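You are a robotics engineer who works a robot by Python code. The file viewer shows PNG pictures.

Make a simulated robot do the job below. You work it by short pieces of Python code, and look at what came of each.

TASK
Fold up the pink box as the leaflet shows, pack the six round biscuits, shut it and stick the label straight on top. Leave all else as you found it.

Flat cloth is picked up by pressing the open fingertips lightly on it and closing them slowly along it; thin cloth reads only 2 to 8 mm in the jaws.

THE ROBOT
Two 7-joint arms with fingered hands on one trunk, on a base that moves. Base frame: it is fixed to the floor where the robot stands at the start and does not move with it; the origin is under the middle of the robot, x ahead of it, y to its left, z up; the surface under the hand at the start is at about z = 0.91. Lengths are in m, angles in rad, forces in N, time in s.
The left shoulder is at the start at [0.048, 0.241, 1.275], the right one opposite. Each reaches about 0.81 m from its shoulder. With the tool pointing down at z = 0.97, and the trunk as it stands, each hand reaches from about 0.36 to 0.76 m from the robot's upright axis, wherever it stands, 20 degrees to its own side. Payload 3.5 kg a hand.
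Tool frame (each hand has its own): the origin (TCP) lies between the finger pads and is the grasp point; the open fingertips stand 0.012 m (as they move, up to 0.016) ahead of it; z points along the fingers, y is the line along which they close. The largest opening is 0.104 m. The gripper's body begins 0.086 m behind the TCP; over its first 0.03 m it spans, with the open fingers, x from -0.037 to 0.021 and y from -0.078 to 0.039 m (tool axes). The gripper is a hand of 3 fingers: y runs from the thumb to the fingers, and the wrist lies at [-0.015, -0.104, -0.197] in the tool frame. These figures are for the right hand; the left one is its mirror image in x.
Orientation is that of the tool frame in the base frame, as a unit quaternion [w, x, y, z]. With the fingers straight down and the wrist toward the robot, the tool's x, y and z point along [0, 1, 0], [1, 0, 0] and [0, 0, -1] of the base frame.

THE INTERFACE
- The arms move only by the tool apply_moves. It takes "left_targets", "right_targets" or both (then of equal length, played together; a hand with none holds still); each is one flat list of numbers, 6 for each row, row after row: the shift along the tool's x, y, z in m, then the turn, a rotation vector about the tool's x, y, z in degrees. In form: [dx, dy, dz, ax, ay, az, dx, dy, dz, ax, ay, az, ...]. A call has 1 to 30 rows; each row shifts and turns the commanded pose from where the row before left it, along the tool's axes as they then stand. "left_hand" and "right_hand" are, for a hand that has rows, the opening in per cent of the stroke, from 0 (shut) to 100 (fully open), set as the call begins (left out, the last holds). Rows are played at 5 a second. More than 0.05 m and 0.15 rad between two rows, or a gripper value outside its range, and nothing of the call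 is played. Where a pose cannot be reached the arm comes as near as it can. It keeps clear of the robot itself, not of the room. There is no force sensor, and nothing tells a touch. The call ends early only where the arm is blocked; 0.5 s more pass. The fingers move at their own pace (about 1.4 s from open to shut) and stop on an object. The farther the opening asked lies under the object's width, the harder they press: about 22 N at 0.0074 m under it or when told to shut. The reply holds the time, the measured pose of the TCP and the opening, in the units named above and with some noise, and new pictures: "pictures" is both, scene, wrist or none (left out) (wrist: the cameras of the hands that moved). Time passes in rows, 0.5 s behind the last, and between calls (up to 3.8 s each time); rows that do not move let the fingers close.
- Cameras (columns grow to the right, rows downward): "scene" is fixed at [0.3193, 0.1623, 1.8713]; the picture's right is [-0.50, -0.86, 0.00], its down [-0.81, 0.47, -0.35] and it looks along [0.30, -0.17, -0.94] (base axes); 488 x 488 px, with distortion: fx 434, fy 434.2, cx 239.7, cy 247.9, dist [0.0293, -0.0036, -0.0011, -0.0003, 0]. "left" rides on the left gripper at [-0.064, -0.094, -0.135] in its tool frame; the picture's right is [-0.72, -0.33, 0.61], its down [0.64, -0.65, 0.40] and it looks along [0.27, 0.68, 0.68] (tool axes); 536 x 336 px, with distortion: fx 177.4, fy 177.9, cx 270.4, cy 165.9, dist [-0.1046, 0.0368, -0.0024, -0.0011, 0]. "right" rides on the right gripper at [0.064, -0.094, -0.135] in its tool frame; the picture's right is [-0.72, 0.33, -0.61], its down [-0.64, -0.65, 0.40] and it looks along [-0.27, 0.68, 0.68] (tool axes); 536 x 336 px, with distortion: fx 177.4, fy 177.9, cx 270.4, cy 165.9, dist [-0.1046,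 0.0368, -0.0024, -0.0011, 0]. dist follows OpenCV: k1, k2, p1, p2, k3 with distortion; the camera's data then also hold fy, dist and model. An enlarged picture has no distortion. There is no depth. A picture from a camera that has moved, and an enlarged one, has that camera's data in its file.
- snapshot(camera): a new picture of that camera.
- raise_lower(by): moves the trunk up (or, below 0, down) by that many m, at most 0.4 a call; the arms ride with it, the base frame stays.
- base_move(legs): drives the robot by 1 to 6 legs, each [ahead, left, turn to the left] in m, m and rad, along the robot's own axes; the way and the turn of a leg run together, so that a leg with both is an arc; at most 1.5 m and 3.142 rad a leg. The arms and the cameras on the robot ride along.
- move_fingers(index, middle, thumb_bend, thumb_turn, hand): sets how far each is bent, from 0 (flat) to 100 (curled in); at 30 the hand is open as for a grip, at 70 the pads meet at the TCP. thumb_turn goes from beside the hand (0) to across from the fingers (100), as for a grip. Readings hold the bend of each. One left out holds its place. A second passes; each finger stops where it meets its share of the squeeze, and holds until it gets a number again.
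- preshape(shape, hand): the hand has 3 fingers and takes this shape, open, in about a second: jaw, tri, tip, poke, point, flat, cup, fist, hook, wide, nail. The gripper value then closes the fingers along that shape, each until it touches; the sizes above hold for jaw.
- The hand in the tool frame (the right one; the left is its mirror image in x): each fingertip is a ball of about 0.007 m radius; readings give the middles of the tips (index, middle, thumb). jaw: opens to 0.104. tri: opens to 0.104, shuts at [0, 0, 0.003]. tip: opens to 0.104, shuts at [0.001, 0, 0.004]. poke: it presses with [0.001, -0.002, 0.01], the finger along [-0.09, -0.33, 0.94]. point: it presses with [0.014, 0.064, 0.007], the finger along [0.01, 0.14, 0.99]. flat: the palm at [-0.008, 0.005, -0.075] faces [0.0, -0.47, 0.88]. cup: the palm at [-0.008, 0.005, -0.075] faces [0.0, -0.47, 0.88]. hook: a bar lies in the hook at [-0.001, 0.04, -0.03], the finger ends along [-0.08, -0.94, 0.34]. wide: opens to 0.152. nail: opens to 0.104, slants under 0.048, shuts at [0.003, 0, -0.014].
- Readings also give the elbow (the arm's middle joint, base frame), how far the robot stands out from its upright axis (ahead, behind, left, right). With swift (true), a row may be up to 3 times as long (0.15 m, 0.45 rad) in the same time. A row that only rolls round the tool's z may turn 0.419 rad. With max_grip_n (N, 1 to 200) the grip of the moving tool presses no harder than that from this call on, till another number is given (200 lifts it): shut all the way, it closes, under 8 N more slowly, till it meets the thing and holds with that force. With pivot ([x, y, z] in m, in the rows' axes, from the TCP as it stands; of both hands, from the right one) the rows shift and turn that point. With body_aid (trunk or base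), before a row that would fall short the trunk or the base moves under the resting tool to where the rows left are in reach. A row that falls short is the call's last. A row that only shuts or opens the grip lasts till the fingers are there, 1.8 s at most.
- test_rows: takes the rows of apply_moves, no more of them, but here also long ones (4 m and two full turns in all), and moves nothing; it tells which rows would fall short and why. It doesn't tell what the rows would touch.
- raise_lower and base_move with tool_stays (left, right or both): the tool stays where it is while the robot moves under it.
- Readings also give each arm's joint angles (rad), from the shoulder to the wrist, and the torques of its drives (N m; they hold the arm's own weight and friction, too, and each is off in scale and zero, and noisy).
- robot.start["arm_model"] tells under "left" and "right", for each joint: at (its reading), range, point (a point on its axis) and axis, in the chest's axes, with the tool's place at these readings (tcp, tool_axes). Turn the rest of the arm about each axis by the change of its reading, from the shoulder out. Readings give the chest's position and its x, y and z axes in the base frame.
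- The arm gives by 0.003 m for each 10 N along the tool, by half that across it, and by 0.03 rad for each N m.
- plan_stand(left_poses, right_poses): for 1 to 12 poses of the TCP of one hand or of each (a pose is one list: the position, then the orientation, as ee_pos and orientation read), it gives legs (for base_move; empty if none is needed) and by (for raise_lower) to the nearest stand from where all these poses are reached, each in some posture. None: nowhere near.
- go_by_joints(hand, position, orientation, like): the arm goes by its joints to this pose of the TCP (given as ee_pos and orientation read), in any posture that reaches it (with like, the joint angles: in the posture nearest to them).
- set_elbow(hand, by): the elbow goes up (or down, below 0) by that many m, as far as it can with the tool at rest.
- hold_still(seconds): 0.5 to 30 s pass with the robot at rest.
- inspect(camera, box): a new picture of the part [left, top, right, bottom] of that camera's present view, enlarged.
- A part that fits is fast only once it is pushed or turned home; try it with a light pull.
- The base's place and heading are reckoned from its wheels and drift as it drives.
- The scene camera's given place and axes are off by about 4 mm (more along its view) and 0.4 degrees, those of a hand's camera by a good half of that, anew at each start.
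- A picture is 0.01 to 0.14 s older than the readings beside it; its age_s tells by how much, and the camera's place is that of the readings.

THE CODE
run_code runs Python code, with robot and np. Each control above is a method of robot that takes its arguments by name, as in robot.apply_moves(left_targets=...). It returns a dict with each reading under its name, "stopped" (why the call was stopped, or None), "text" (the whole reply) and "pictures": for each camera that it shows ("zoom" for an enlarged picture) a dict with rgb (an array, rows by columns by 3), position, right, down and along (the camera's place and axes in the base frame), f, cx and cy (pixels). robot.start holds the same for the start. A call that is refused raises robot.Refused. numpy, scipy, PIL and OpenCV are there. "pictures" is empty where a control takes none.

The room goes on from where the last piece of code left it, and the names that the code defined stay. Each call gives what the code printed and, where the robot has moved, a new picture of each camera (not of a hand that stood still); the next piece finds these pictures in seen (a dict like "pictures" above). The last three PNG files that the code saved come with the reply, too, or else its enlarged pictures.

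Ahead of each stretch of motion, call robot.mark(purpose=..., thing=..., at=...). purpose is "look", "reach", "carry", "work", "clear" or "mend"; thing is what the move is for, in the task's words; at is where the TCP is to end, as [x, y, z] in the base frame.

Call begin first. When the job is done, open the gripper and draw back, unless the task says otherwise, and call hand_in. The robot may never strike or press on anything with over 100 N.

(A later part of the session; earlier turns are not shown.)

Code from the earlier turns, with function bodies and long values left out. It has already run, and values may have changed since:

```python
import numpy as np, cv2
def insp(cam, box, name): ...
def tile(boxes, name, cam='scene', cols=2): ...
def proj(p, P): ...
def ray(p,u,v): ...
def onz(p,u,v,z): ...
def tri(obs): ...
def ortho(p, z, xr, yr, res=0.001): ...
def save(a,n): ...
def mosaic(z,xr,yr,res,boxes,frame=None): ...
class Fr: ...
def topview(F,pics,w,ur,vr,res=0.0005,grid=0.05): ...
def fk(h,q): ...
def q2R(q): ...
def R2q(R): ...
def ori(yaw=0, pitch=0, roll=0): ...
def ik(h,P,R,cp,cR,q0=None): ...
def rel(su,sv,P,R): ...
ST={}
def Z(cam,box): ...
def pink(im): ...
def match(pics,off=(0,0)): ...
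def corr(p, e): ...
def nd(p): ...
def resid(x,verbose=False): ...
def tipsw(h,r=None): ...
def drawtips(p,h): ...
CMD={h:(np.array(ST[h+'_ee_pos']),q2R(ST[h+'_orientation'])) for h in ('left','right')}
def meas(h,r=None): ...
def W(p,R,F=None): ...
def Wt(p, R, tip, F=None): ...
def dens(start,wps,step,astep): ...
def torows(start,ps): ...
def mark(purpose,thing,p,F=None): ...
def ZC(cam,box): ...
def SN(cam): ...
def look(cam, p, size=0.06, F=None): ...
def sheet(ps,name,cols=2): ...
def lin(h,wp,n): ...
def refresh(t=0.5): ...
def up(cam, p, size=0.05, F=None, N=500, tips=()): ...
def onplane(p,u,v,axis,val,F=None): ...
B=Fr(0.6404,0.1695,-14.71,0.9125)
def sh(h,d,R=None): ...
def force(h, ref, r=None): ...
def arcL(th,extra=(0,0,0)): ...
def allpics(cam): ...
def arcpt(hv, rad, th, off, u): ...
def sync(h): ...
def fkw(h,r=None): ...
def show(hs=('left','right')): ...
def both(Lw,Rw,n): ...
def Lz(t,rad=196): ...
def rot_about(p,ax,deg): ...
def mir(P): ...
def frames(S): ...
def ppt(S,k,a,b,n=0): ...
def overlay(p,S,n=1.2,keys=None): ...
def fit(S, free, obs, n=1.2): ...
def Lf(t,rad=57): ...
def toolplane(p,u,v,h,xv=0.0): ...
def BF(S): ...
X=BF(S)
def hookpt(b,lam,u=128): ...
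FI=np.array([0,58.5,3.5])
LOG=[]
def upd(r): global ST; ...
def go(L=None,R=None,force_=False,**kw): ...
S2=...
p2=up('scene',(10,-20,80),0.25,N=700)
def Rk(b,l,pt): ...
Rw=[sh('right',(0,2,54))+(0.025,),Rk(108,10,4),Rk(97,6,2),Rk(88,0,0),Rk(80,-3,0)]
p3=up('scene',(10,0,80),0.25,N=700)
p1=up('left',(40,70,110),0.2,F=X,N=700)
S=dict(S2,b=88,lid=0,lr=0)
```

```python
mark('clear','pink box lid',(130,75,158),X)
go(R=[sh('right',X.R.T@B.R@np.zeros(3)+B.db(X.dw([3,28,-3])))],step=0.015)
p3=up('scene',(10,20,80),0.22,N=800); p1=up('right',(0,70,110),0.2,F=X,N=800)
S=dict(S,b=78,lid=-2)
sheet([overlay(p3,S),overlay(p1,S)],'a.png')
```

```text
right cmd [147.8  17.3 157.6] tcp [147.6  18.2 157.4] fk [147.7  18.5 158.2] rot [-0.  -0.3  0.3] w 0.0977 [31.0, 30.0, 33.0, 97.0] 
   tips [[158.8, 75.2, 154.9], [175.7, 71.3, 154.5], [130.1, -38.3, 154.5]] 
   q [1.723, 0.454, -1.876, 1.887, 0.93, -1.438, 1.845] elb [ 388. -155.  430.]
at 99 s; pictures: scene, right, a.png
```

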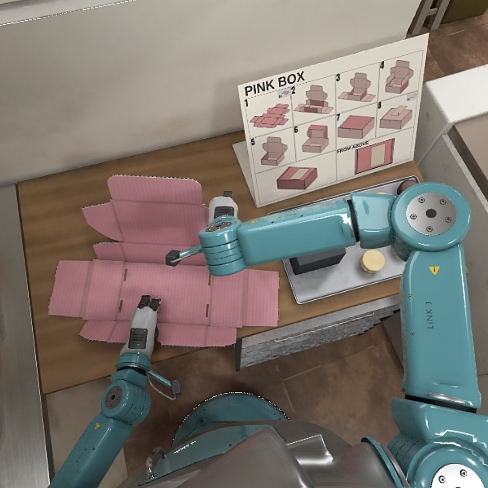

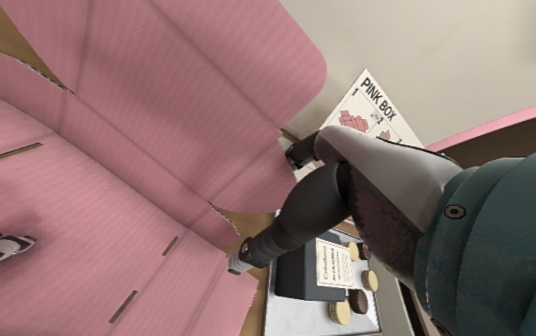

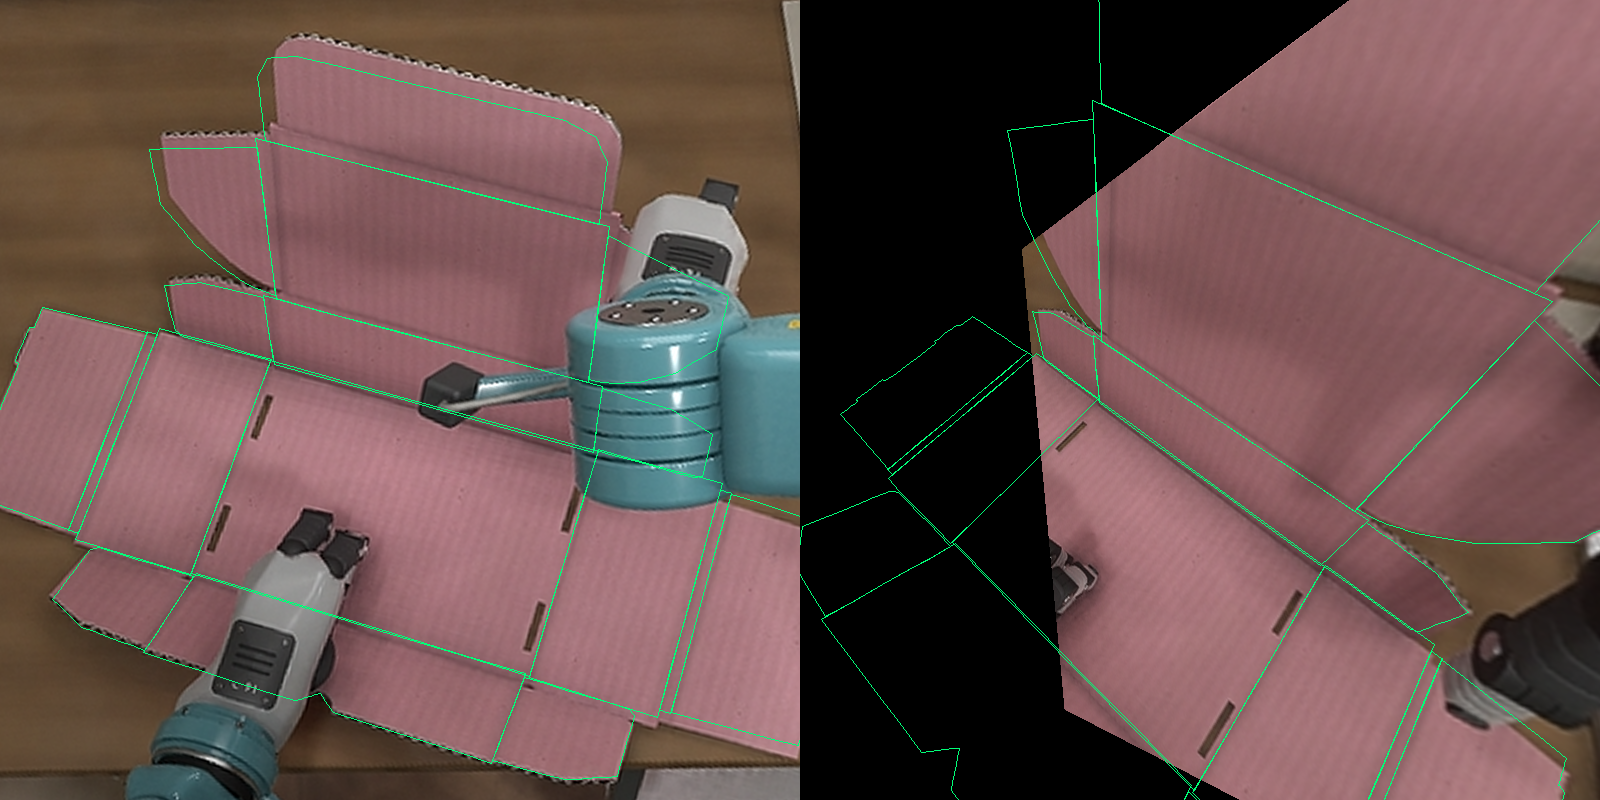

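```python
S.update(b=75,lid=-3,u=0.2,v=-20.8,yaw=-18.3); X=BF(S)
def sheetpt(b,lam,s):
    a=np.radians(b); ps=np.radians(b+lam)
    if s<0: return np.array([69.5,0])+(72.5+s)*np.array([np.cos(a),np.sin(a)]),np.array([np.sin(a),-np.cos(a)])
    return np.array([69.5,0])+72.5*np.array([np.cos(a),np.sin(a)])+s*np.array([np.cos(ps),np.sin(ps)]),np.array([np.sin(ps),-np.cos(ps)])
RRb=ori(0,-8)
def eA(b,lam,d=(18,-14)): 
    e,_=sheetpt(b,lam,115); return W((128,e[0]+d[0],e[1]+d[1]),RRb,X)
def eB(b,lam,s,u,off=13.5):
    e,n=sheetpt(b,lam,s); c=e+n*off; return W((u,c[0],c[1]),RRb,X)
mark('reach','pink box back wall',(128,150,170),X)
p=X.b(CMD['right'][0])*1000; print(p)
Rw=[W(p+[0,4,48],ori(0,0),X)+(0.025,),eA(75,-3,(22,26))+(0.012,)]
go(R=Rw[:1]); go(R=Rw[1:],rh=0)
Rw2=[eA(75,-3,(24,-14))+(0.015,),eA(82,2),eA(92,7),eA(103,10,(19,-12)),eB(114,10,92,126),eB(122,8,70,105),eB(127,4,40,80),eB(130,0,5,75),eB(134,0,-13,75),eB(141,0,-15,75),eB(149,0,-15,75,12.5)]
go(R=Rw2,test=True)
```

```text
[128.1606  82.5564 157.5673]
right cmd [149.1  21.1 205.6] tcp [149.   21.2 206.8] fk [150.2  20.4 207.1] rot [-0.3 -0.2  0.4] w 0.0977 [31.0, 30.0, 33.0, 97.0] 
   tips [[161.0, 78.1, 204.0], [177.8, 73.9, 203.6], [130.7, -35.0, 204.2]] 
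   q [1.798, 0.475, -1.799, 1.895, 1.035, -1.501, 1.785] elb [ 393. -160.  452.]
right cmd [167.5  77.4 205.4] tcp [167.5  77.  205.2] fk [168.8  76.8 205.4] rot [0.1 0.1 0.5] w 0.0692 [34.0, 47.0, 48.0, 100.0] 
   tips [[178.5, 127.3, 193.2], [188.9, 108.5, 195.8], [155.9, 43.3, 206.3]] 
   q [1.761, 0.452, -1.763, 1.55, 1.194, -1.368, 1.47] elb [ 392. -156.  444.]
15 rows: every row is in reach
right fingertips at the last pose, as now bent (base frame): [[0.646, 0.073, 0.94], [0.621, 0.07, 0.944], [0.573, 0.114, 0.954]]
at 104 s; pictures: scene, right
```

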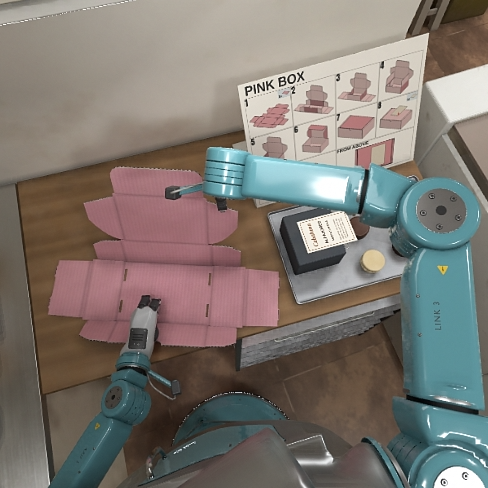

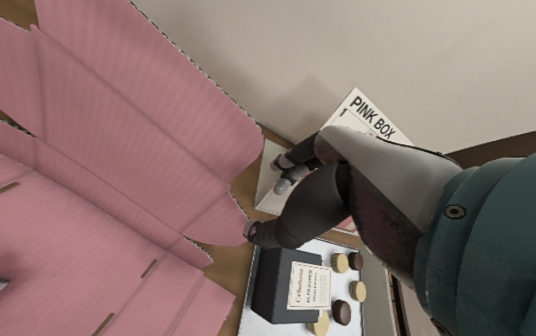

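```python
refresh(1.5); show(('right',))
p3=up('scene',(30,60,80),0.22,N=800); p1=up('right',(20,110,110),0.2,F=X,N=800)
sheet([overlay(p3,dict(S,b=68,lid=-4)),overlay(p1,dict(S,b=68,lid=-4))],'a.png')
```

```text
right cmd [167.5  77.4 205.4] tcp [167.6  76.7 205.1] fk [168.7  77.  205.6] rot [0.2 0.  0.5] w 0.0185 [36.0, 71.0, 74.0, 100.0] 
   tips [[177.8, 126.0, 193.7], [179.6, 76.0, 200.4], [165.9, 71.2, 202.7]] 
   q [1.761, 0.452, -1.763, 1.552, 1.19, -1.368, 1.473] elb [ 392. -156.  444.]
at 109 s; pictures: scene, right, a.png
```

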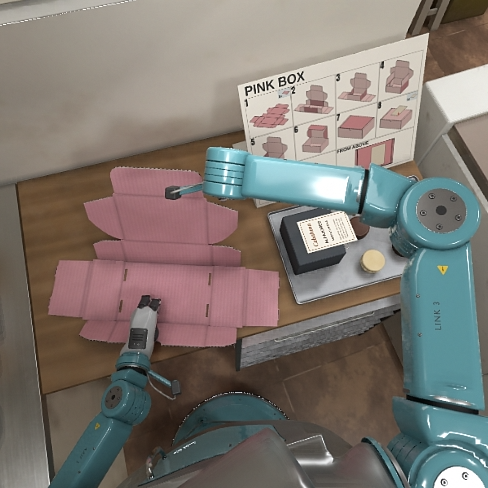

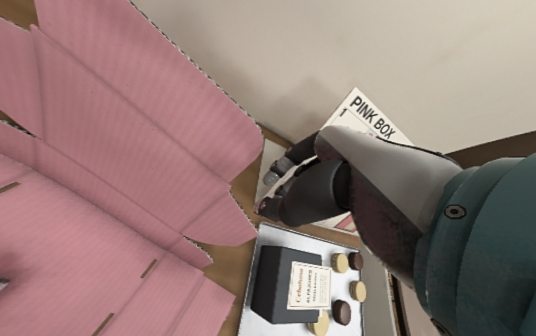

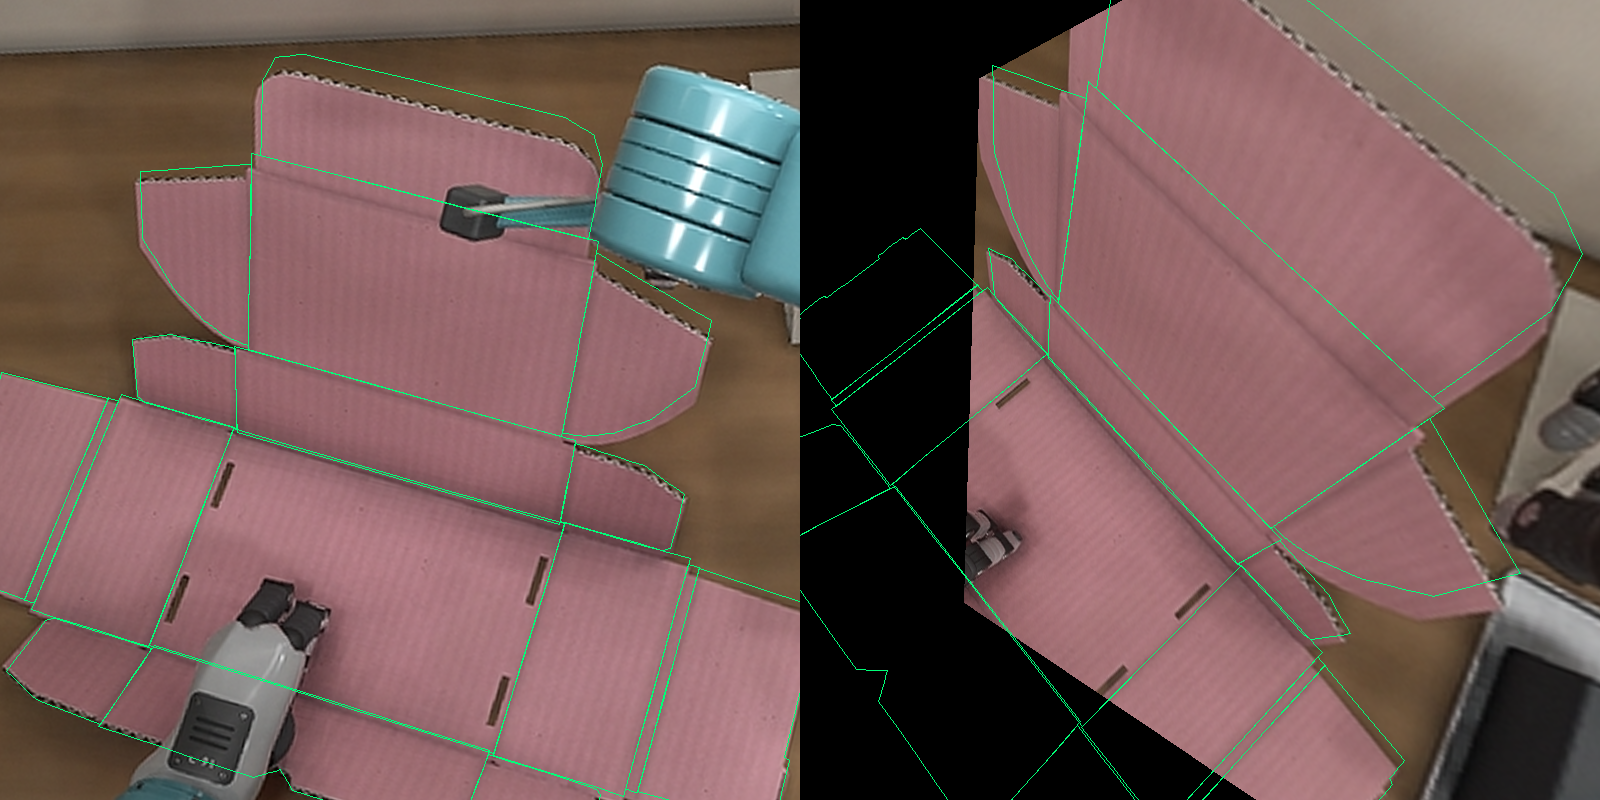

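```python
upd(robot.move_fingers(index=71,hand='right')); print(ST['right_bend'])
S.update(b=69,lid=0)
mark('work','pink box back wall',(20,30,45),X)
Rw2=[eA(69,0,(25,16))+(0.02,),eA(69,0,(24,-14))+(0.015,),eA(79,3),eA(91,7),eA(103,10,(19,-12)),eB(114,10,92,126),eB(122,8,70,105),eB(127,4,40,70),eB(130,0,5,35),eB(134,0,-13,25)+(0.015,),eB(140,0,-15,25)+(0.015,),eB(146,0,-15,25,12.5)+(0.015,)]
go(R=Rw2,step=0.03)
p3=up('scene',(10,-20,60),0.22,N=800); p1=up('left',(60,20,60),0.12,F=X,N=800)
sheet([overlay(p3,dict(S,b=146,lid=-8)),overlay(p1,dict(S,b=146,lid=-8))],'a.png')
```

```text
[71.0, 71.0, 70.0, 100.0]
right cmd [33.  -1.3 42.5] tcp [32.9 -2.7 53.5] fk [32.3 -1.4 53.3] rot [-0.6 -0.1  0.4] w 0.0083 [71.0, 71.0, 70.0, 100.0] 
   tips [[28.6, 3.3, 49.6], [45.6, -3.5, 49.9], [36.2, -18.0, 51.9]] 
   q [1.473, 0.075, -1.888, 1.466, 0.951, -1.354, 1.88] elb [ 278. -140.  361.]
at 115 s; pictures: scene, right, a.png
```

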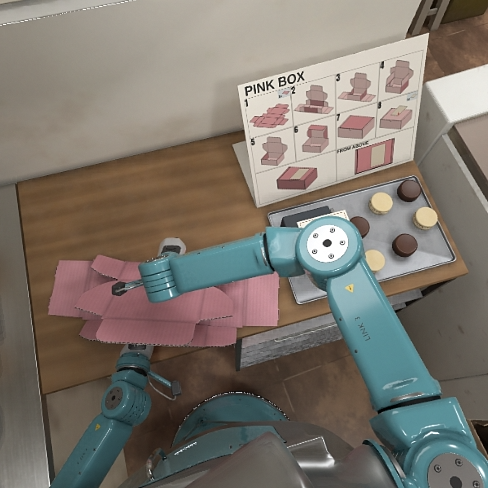

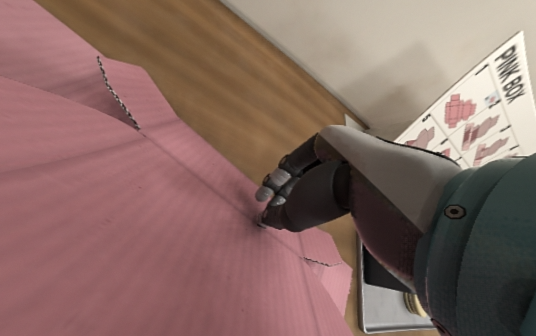

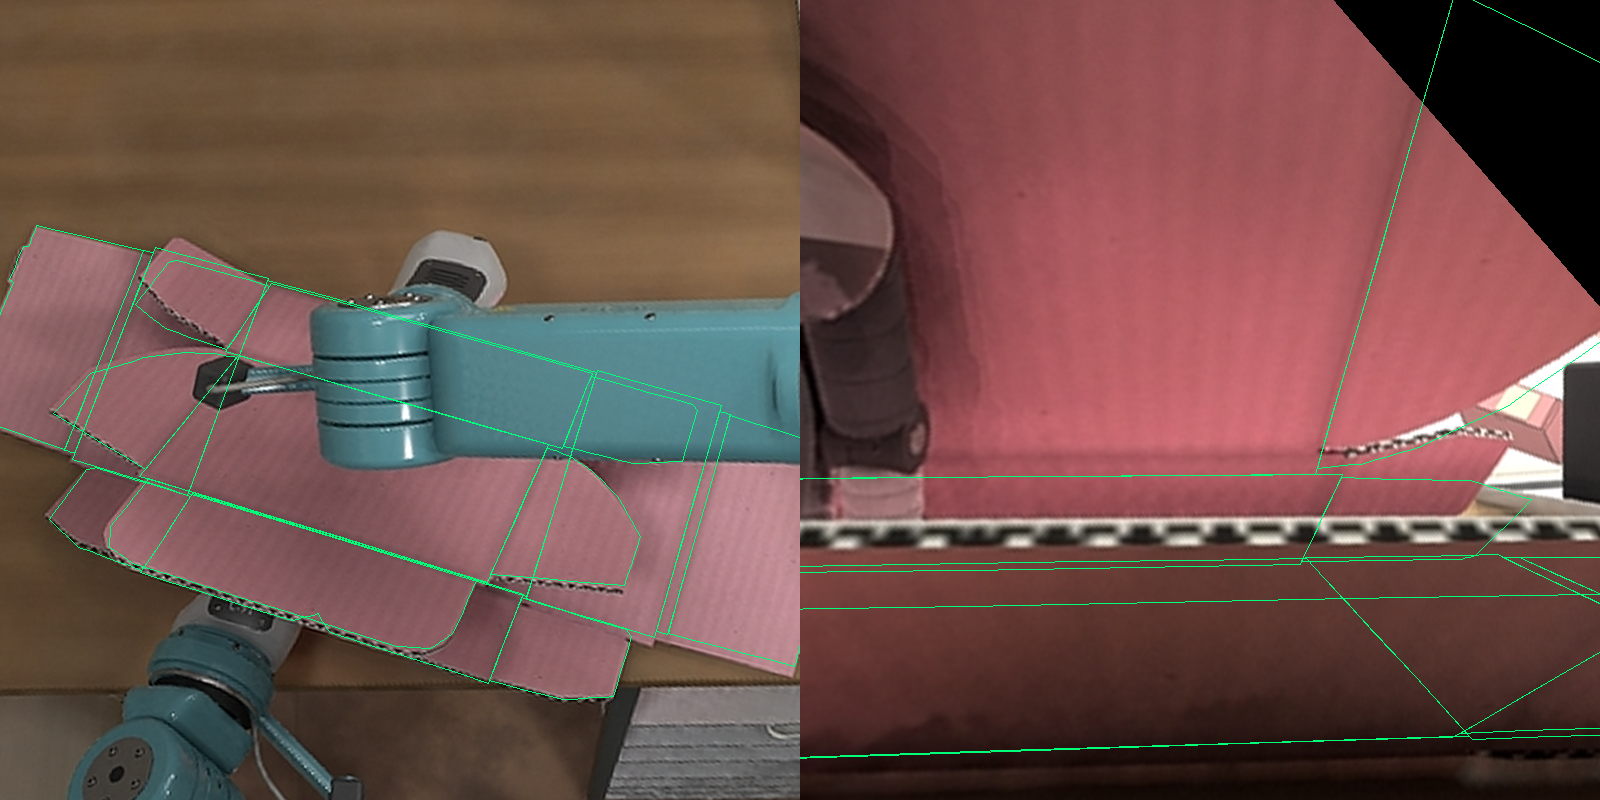

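```python
print(ST['right_joint torques'],LOG[-2]['right_joint torques'],ST['left_joint torques']); show()
pa=up('scene',(-140,50,20),0.06,F=X,N=700); pb=up('right',(-110,40,30),0.08,F=X,N=700); pc=up('right',(110,40,30),0.08,F=X,N=700); pd=up('left',(-10,-50,90),0.07,F=X,N=700)
S3=dict(S,b=142,lid=-3,bl=-20,br=-20)
sheet([overlay(pa,S3,n=0),overlay(pb,S3,n=-1.2),overlay(pc,S3,n=-1.2),pd],'a.png')
```

```text
[4.52, -1.26, -0.65, -0.14, 0.3, 0.62, 0.27] [18.18, -0.27, 5.02, -0.72, -0.23, 0.01, -0.01] [-1.75, 0.81, -0.87, -1.06, 1.34, -0.76, 0.27]
left cmd [-30.4 -53.2   0. ] tcp [-30.6 -55.3   9.2] fk [-30.3 -54.1   8.2] rot [1. 0. 0.] w 0.0 [66.0, 72.0, 72.0, 100.0] 
   tips [[-21.2, -46.2, 10.6], [-40.9, -51.6, 8.7], [-29.0, -54.3, 9.7]] 
   q [-0.042, 0.398, -0.726, 1.939, -0.733, -0.586, 1.026] elb [-300. -440.  126.]
right cmd [33.  -1.3 42.5] tcp [32.9 -2.7 53.5] fk [32.3 -1.4 53.3] rot [-0.6 -0.1  0.4] w 0.0083 [71.0, 71.0, 70.0, 100.0] 
   tips [[28.6, 3.3, 49.6], [45.6, -3.5, 49.9], [36.2, -18.0, 51.9]] 
   q [1.473, 0.075, -1.888, 1.466, 0.951, -1.354, 1.88] elb [ 278. -140.  361.]
at 115 s; pictures: a.png
```

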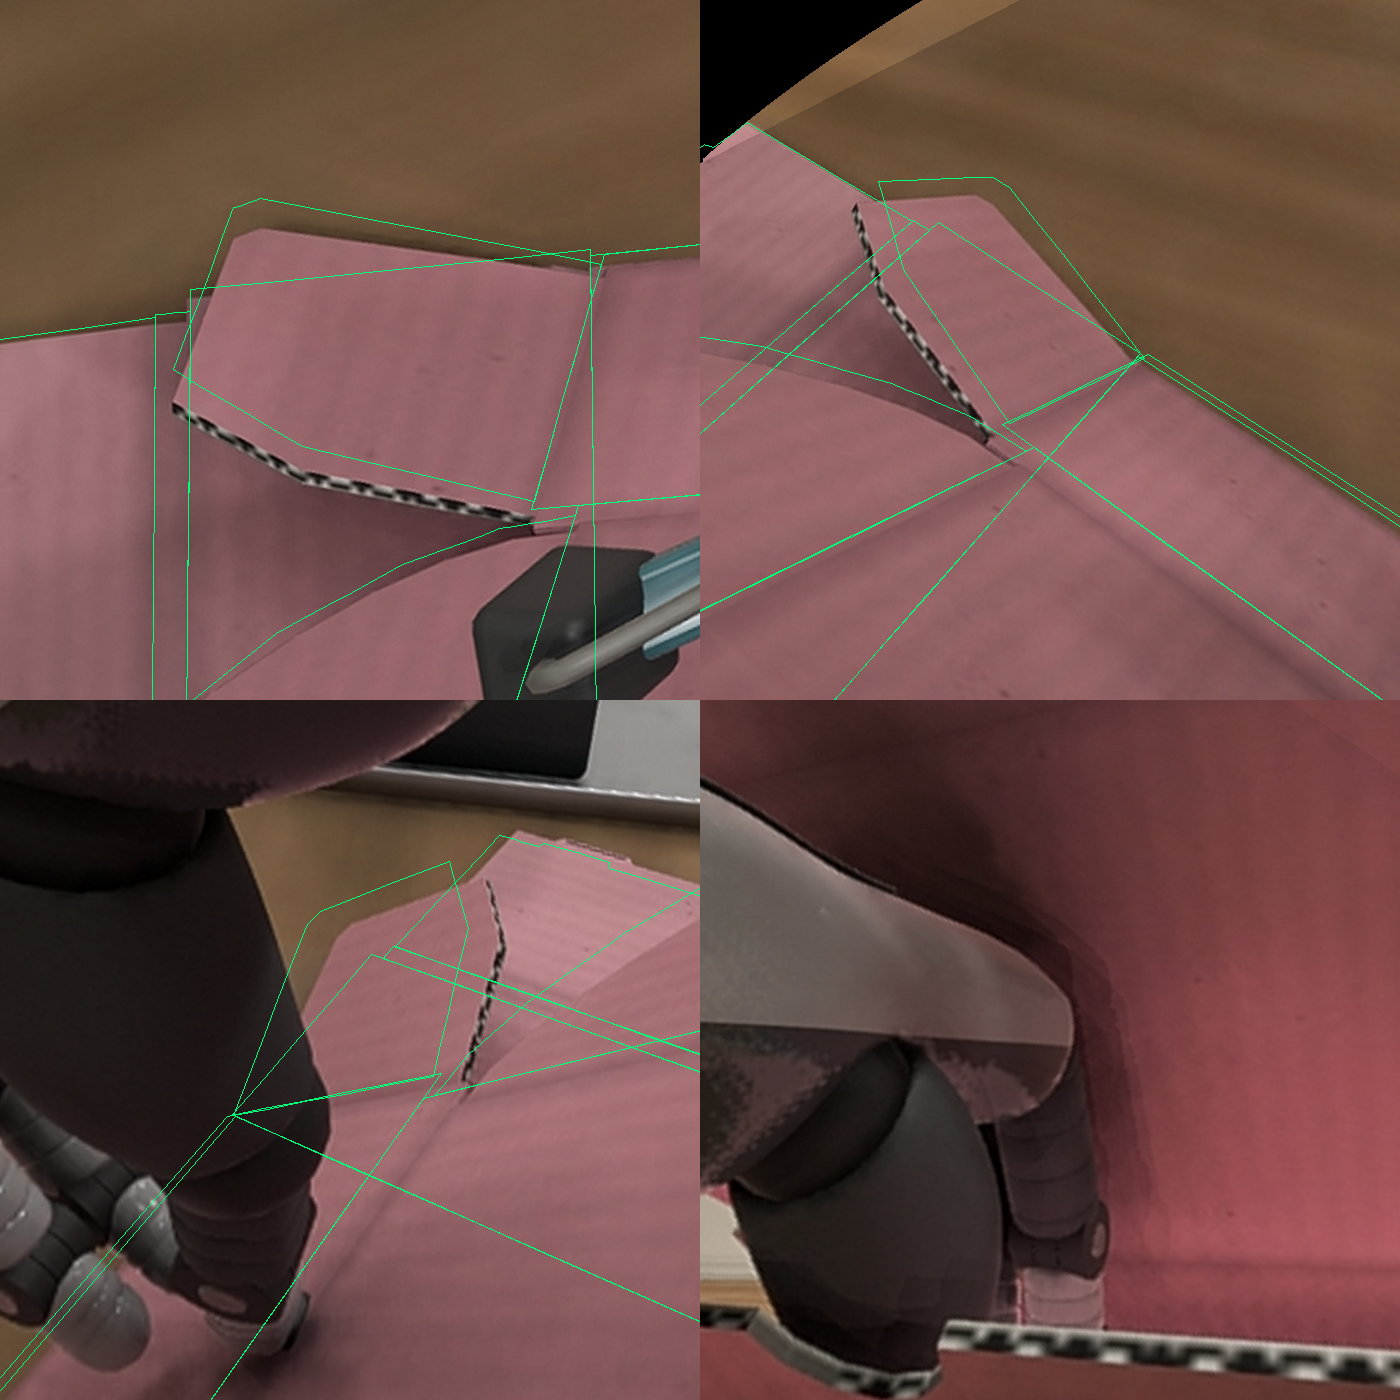

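```python
mark('clear','pink box lid',(128,150,215),X)
Rw2=[eB(136,0,-8,28)+(0.015,),eB(126,2,35,70),eB(118,5,75,110),eA(104,6,(19,-12)),eA(90,3),eA(78,0),eA(70,0,(25,-12)),eA(70,0,(26,25))]
go(R=Rw2,step=0.035)
p3=up('scene',(30,60,80),0.22,N=800); p1=up('right',(20,110,110),0.2,F=X,N=800)
sheet([overlay(p3,dict(S,b=73,lid=0)),overlay(p1,dict(S,b=73,lid=0))],'a.png')
```

```text
right cmd [171.8  90.6 201.2] tcp [171.6  89.3 201.1] fk [170.7  89.9 201.1] rot [ 0.1 -0.1  0.4] w 0.0 [71.0, 71.0, 70.0, 100.0] 
   tips [[167.4, 96.2, 197.4], [184.3, 88.6, 197.5], [169.7, 83.3, 198.9]] 
   q [1.759, 0.429, -1.778, 1.478, 1.206, -1.337, 1.428] elb [ 382. -152.  447.]
at 119 s; pictures: scene, right, a.png
```

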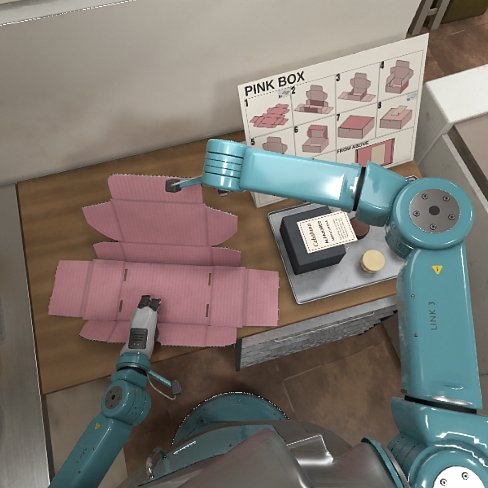

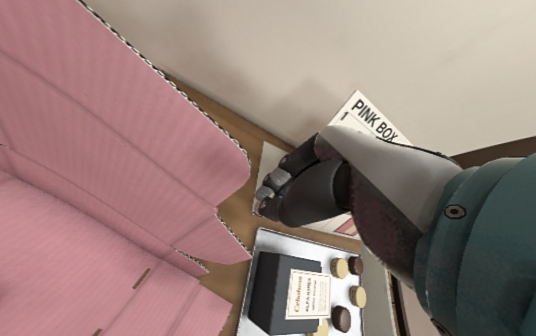

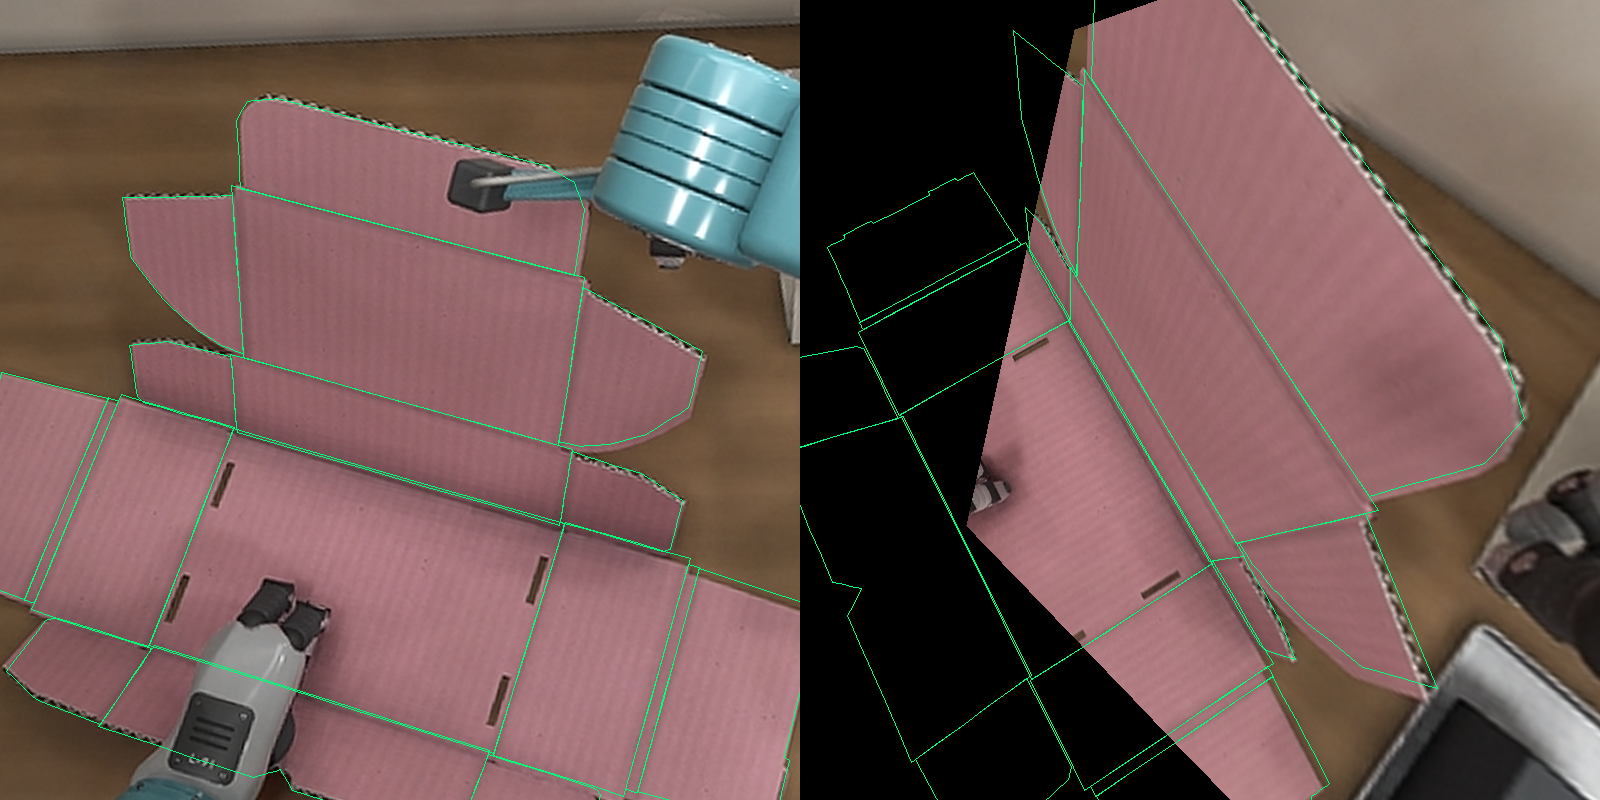

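```python
S.update(b=73,lid=0,u=0.8,v=-21.3,yaw=-18.4); X=BF(S)
mark('reach','pink box base panel',(45,28,10),X)
RRh=ori(90,0)
Rw=[W((135,120,215),ori(5,-6),X),W((125,55,170),ori(35,0),X),W((70,28,70),ori(80,0),X),W((45,28,24),RRh,X),W((45,28,5),RRh,X)+(0.005,)]
go(R=Rw,test=True)
def wallpt(f,r): 
    a=np.radians(f); return np.array([-69.5-r*np.cos(a),r*np.sin(a)-1]),np.array([-np.sin(a),-np.cos(a)])
UF=-22
def fA(f,d=(-11,-20),pt=30):
    e,_=wallpt(f,72.5); return W((UF,e[0]+d[0],e[1]+d[1]),ori(0,pt),X)
def fB(f,r=53,off=12.5,pt=25):
    e,n=wallpt(f,r); c=e+n*off; return W((UF,c[0],c[1]),ori(0,pt),X)
Lw=[W((-21,-50,35),ori(0,33),X),W((-22,-100,72),ori(0,28),X),W((-22,-140,68),ori(0,28),X),fA(44,(-22,-18),28)]
Lw2=[fA(46),fA(60),fA(75),fA(88),fB(102),fB(115),fB(127,pt=20),fB(136,pt=15),fB(142,pt=15)]
go(L=Lw+Lw2,test=True)
```

```text
20 rows: every row is in reach
right fingertips at the last pose, as now bent (base frame): [[0.615, 0.129, 0.914], [0.629, 0.117, 0.913], [0.614, 0.115, 0.914]]
15 rows: every row is in reach
left fingertips at the last pose, as now bent (base frame): [[0.608, 0.201, 0.952], [0.608, 0.221, 0.953], [0.602, 0.21, 0.955]]
at 119 s; pictures: scene
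```

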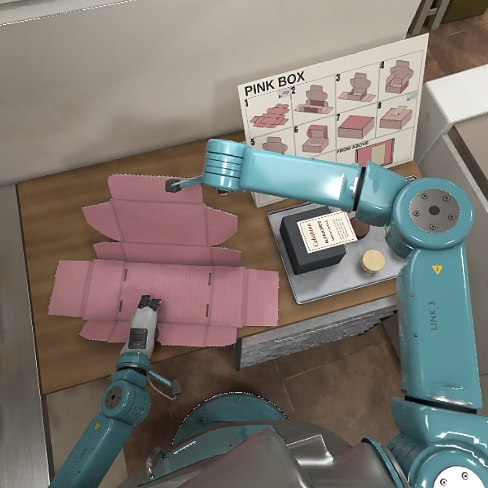

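```python
go(R=Rw)
mark('reach','pink box front wall',(-22,-144,32),X)
go(L=Lw)
p3=up('scene',(0,-20,40),0.22,N=800); p1=up('right',(-20,-90,40),0.1,F=X,N=800,tips=['left'])
S.update(f=44)
sheet([overlay(p3,S),overlay(p1,S)],'a.png')
```

```text
right cmd [52.3 -8.9  5. ] tcp [ 52.4 -10.1  12.2] fk [ 54.  -11.5  11.7] rot [0.  0.2 0.1] w 0.0 [71.0, 71.0, 70.0, 100.0] 
   tips [[45.8, -14.4, 9.8], [52.7, 2.7, 9.1], [58.5, -11.7, 9.1]] 
   q [1.457, 0.351, -2.033, 1.433, 1.655, -0.4, -0.255] elb [ 363. -153.  350.]
left cmd [ -65.4 -150.7   31.4] tcp [ -66.4 -155.4   33.4] fk [ -66.4 -154.2   32.3] rot [ 0.2 -0.2 -0.1] w 0.0 [70.0, 72.0, 71.0, 100.0] 
   tips [[-58.4, -151.1, 33.3], [-76.7, -152.3, 31.7], [-65.8, -156.4, 31.5]] 
   q [-0.244, 0.646, -0.771, 2.321, -0.642, -0.806, 0.979] elb [-368. -489.  165.]
at 125 s; pictures: scene, right, left, a.png
```

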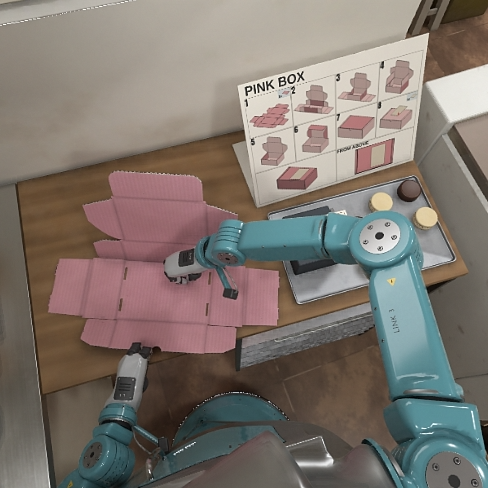

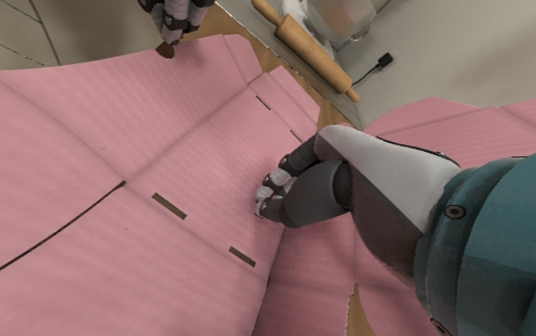

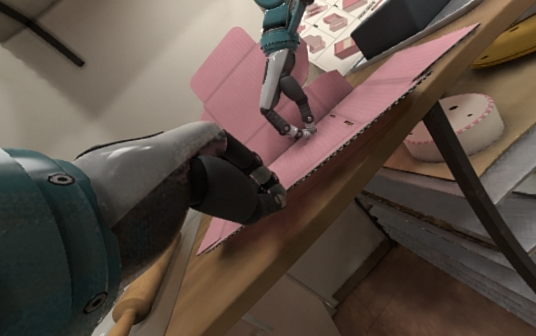

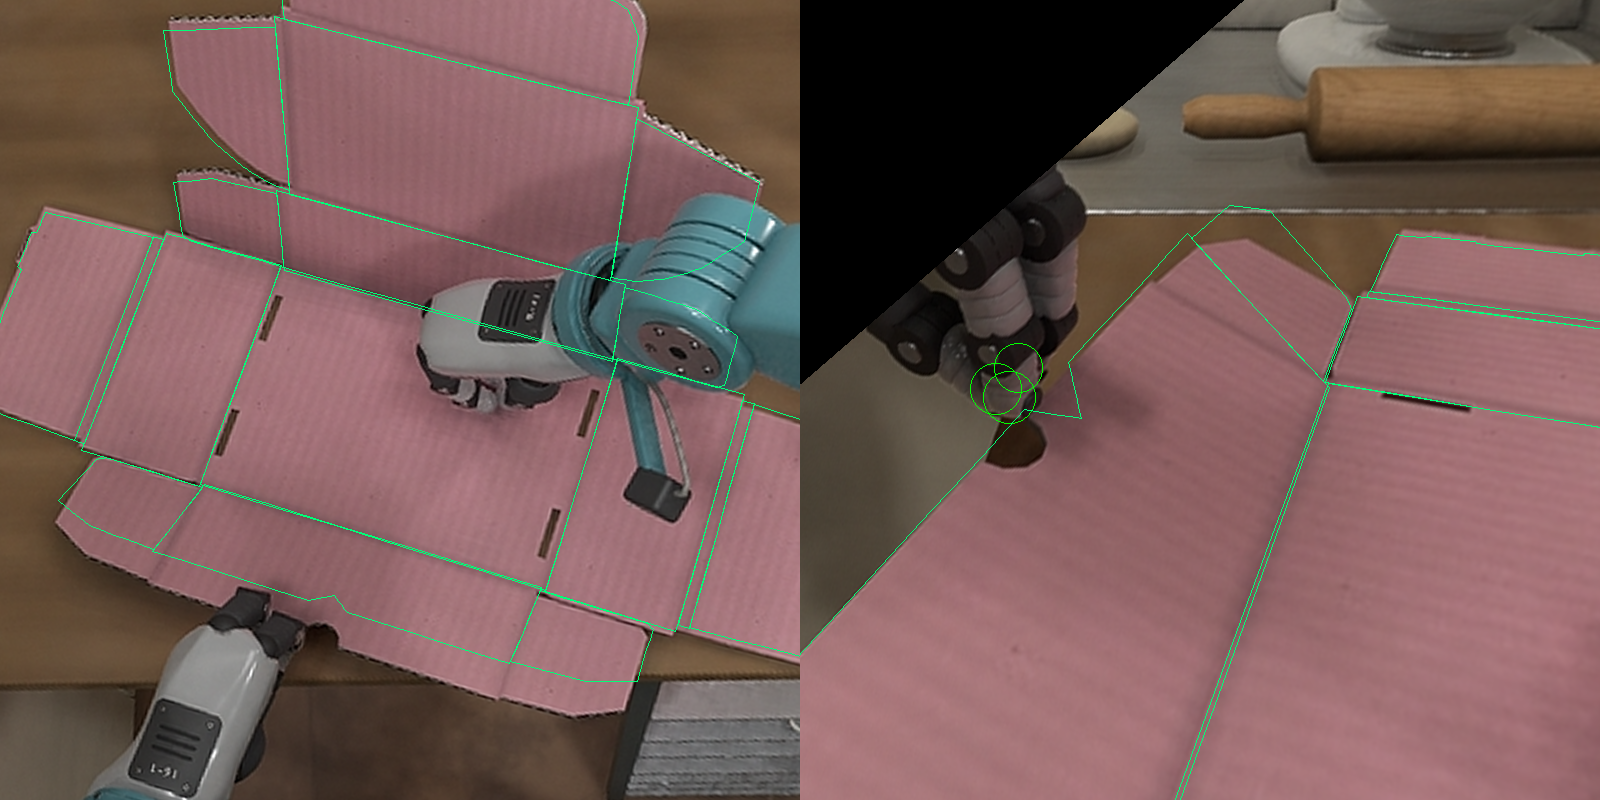

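```python
mark('mend','pink box front wall',(-22,-158,20),X)
go(L=[W((-22,-159,30),ori(0,28),X)+(0.015,),W((-22,-158,19),ori(0,28),X)+(0.012,)])
p3=up('scene',(0,-20,40),0.22,N=800); p1=up('right',(-20,-90,40),0.1,F=X,N=800,tips=['left'])
S.update(f=38)
sheet([overlay(p3,S),overlay(p1,S)],'a.png')
```

```text
left cmd [ -69.9 -164.3   19. ] tcp [ -69.  -165.4   19.1] fk [ -67.9 -165.1   19. ] rot [ 0.1 -0.1 -0.1] w 0.0 [68.0, 72.0, 71.0, 100.0] 
   tips [[-59.4, -158.1, 20.0], [-79.2, -162.4, 17.4], [-68.8, -165.4, 17.7]] 
   q [-0.302, 0.642, -0.756, 2.288, -0.712, -0.752, 1.025] elb [-365. -502.  165.]
at 126 s; pictures: scene, left, a.png
```

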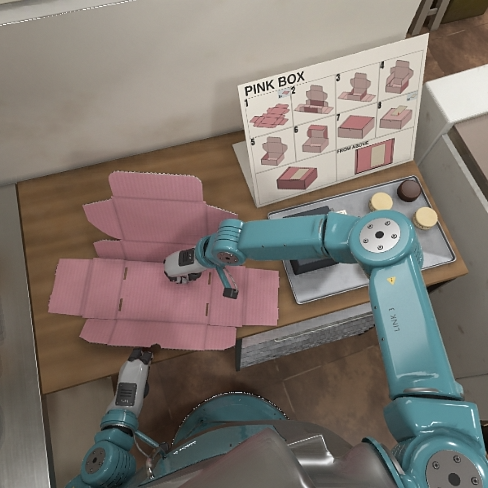

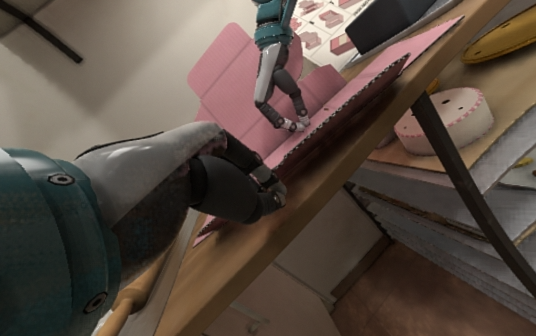

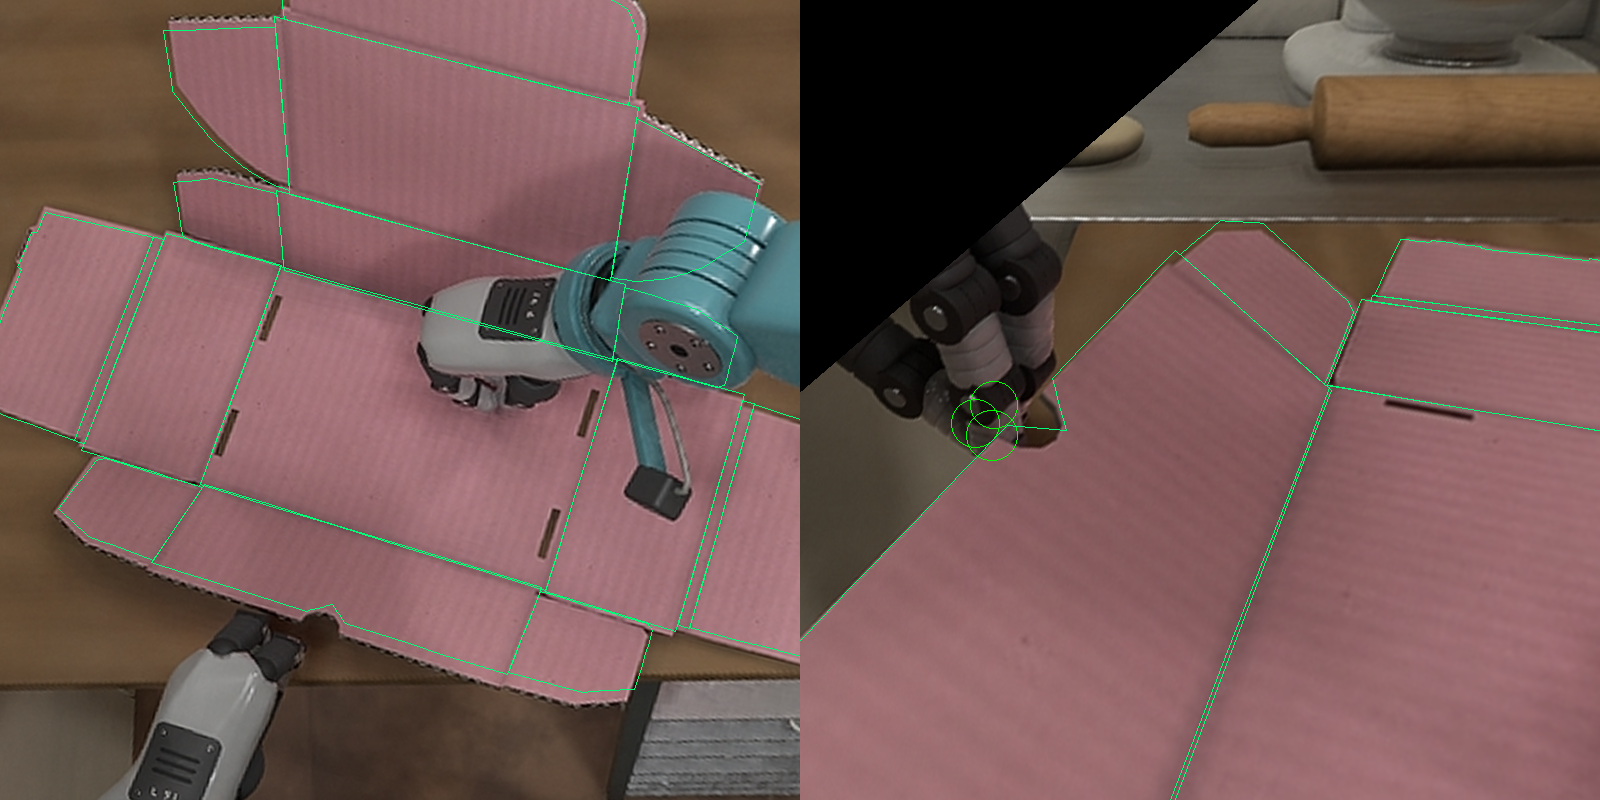

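```python
mark('work','pink box front wall',(-22,-20,42),X)
Lw2=[fA(33,(-14,-19)),fA(46,(-14,-20)),fA(60,(-14,-20)),fA(75,(-13,-20)),fA(88,(-12,-20)),fB(102),fB(115),fB(127,pt=20),fB(136,pt=15)]
go(L=Lw2,step=0.02)
p3=up('scene',(0,-20,40),0.22,N=800); p1=up('right',(-20,-40,40),0.1,F=X,N=800,tips=['left'])
S.update(f=136)
sheet([overlay(p3,S,n=-1.2),overlay(p1,S,n=0)],'a.png')
```

```text
left cmd [-32.7 -52.4  44.8] tcp [-32.5 -54.7  46.3] fk [-30.6 -53.8  47.1] rot [-0.  -0.2 -0.1] w 0.0 [70.0, 72.0, 71.0, 100.0] 
   tips [[-24.5, -49.8, 45.2], [-42.8, -52.0, 44.7], [-31.4, -54.5, 45.5]] 
   q [0.274, 0.457, -0.815, 2.124, -0.051, -1.171, 0.691] elb [-314. -352.  145.]
at 128 s; pictures: scene, left, a.png
```

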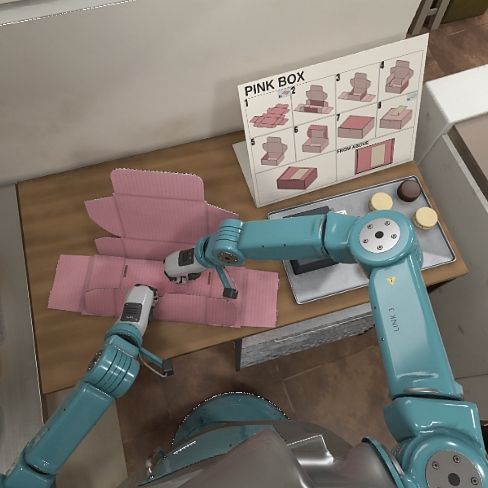

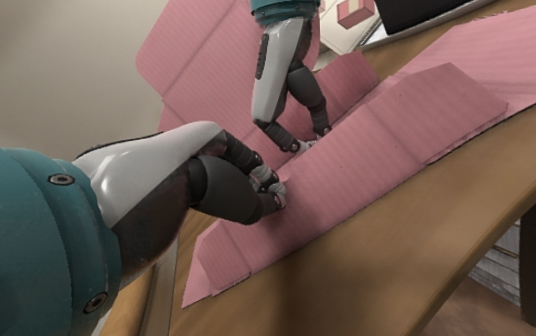

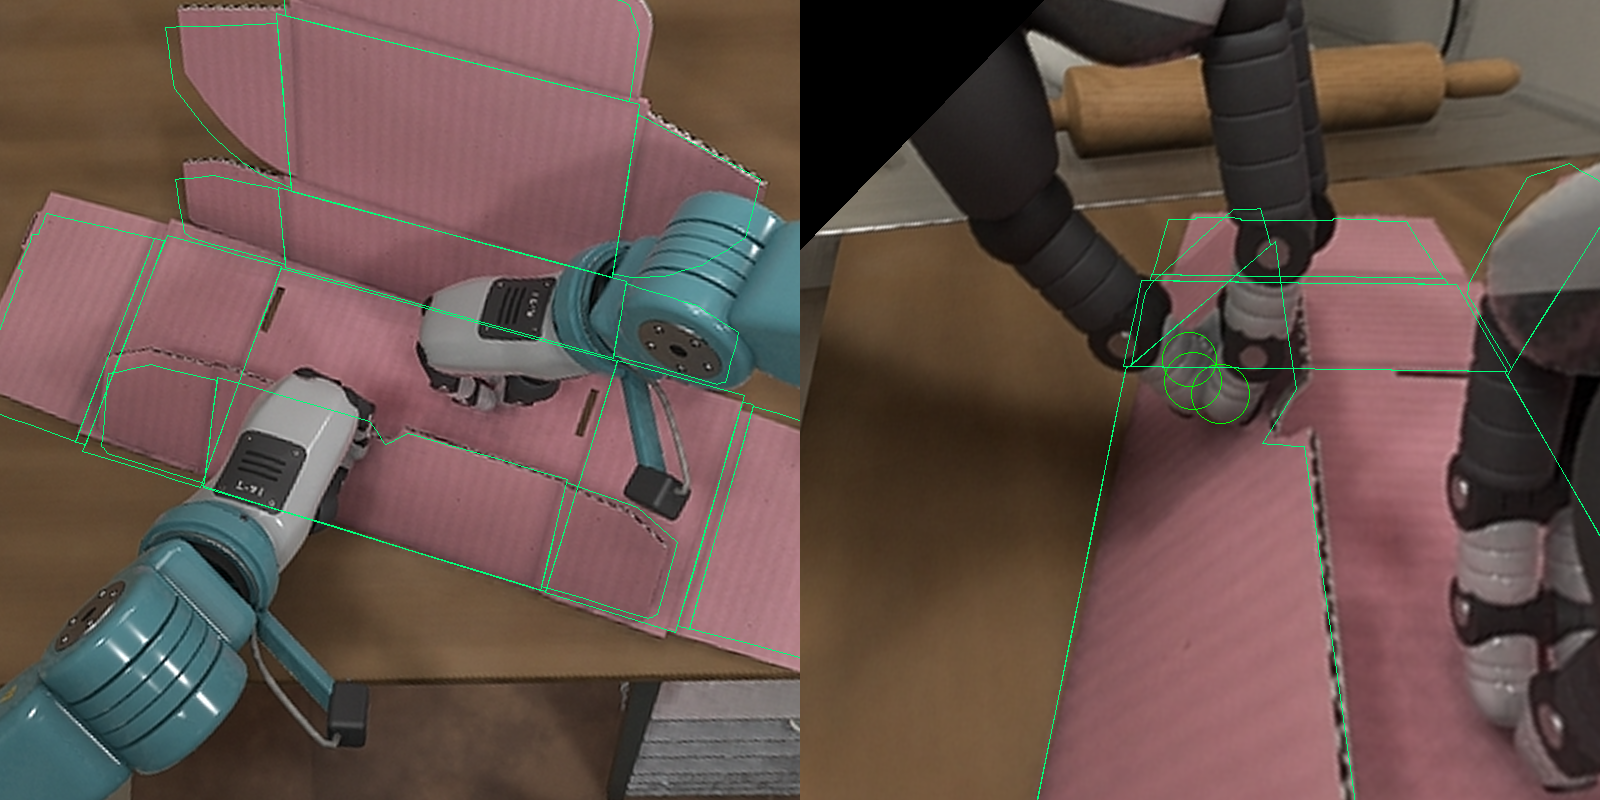

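```python
S.update(u=1.6,v=-18.8,yaw=-20.3); X=BF(S)
go(L=[fB(147,pt=15)],step=0.005)
p1=up('right',(-20,-40,40),0.1,F=X,N=700,tips=['left'])
mark('clear','pink box front wall',(-22,-105,50),X)
go(L=[fB(132,pt=15),fB(115,pt=18),fB(98,pt=20),fB(82,off=16,pt=20),fB(70,off=24,pt=20)],step=0.02)
p3=up('scene',(0,-20,40),0.26,N=800); p2=up('right',(-20,-60,40),0.12,F=X,N=700,tips=['left'])
S.update(f=77)
sheet([overlay(p1,dict(S,f=145),n=0),overlay(p2,S,n=0),overlay(p3,S,n=0)],'a.png')
```

```text
left cmd [-30.1 -41.   38.3] tcp [-29.7 -43.6  44.2] fk [-29.7 -44.9  44.7] rot [ 0.3  0.1 -0.2] w 0.0 [71.0, 72.0, 70.0, 100.0] 
   tips [[-22.7, -41.6, 42.4], [-40.0, -40.5, 42.7], [-29.9, -46.4, 40.4]] 
   q [0.305, 0.461, -0.817, 2.079, -0.007, -1.124, 0.66] elb [-317. -346.  147.]
left cmd [ -57.3 -114.5   40.6] tcp [ -57.7 -115.8   40.7] fk [ -58.5 -114.7   39.7] rot [ 0.2  0.1 -0. ] w 0.0 [70.0, 72.0, 71.0, 100.0] 
   tips [[-49.2, -109.5, 39.6], [-67.6, -111.2, 38.1], [-57.2, -116.7, 39.5]] 
   q [0.021, 0.62, -0.805, 2.304, -0.251, -1.012, 0.78] elb [-356. -420.  155.]
at 131 s; pictures: scene, left, a.png
```

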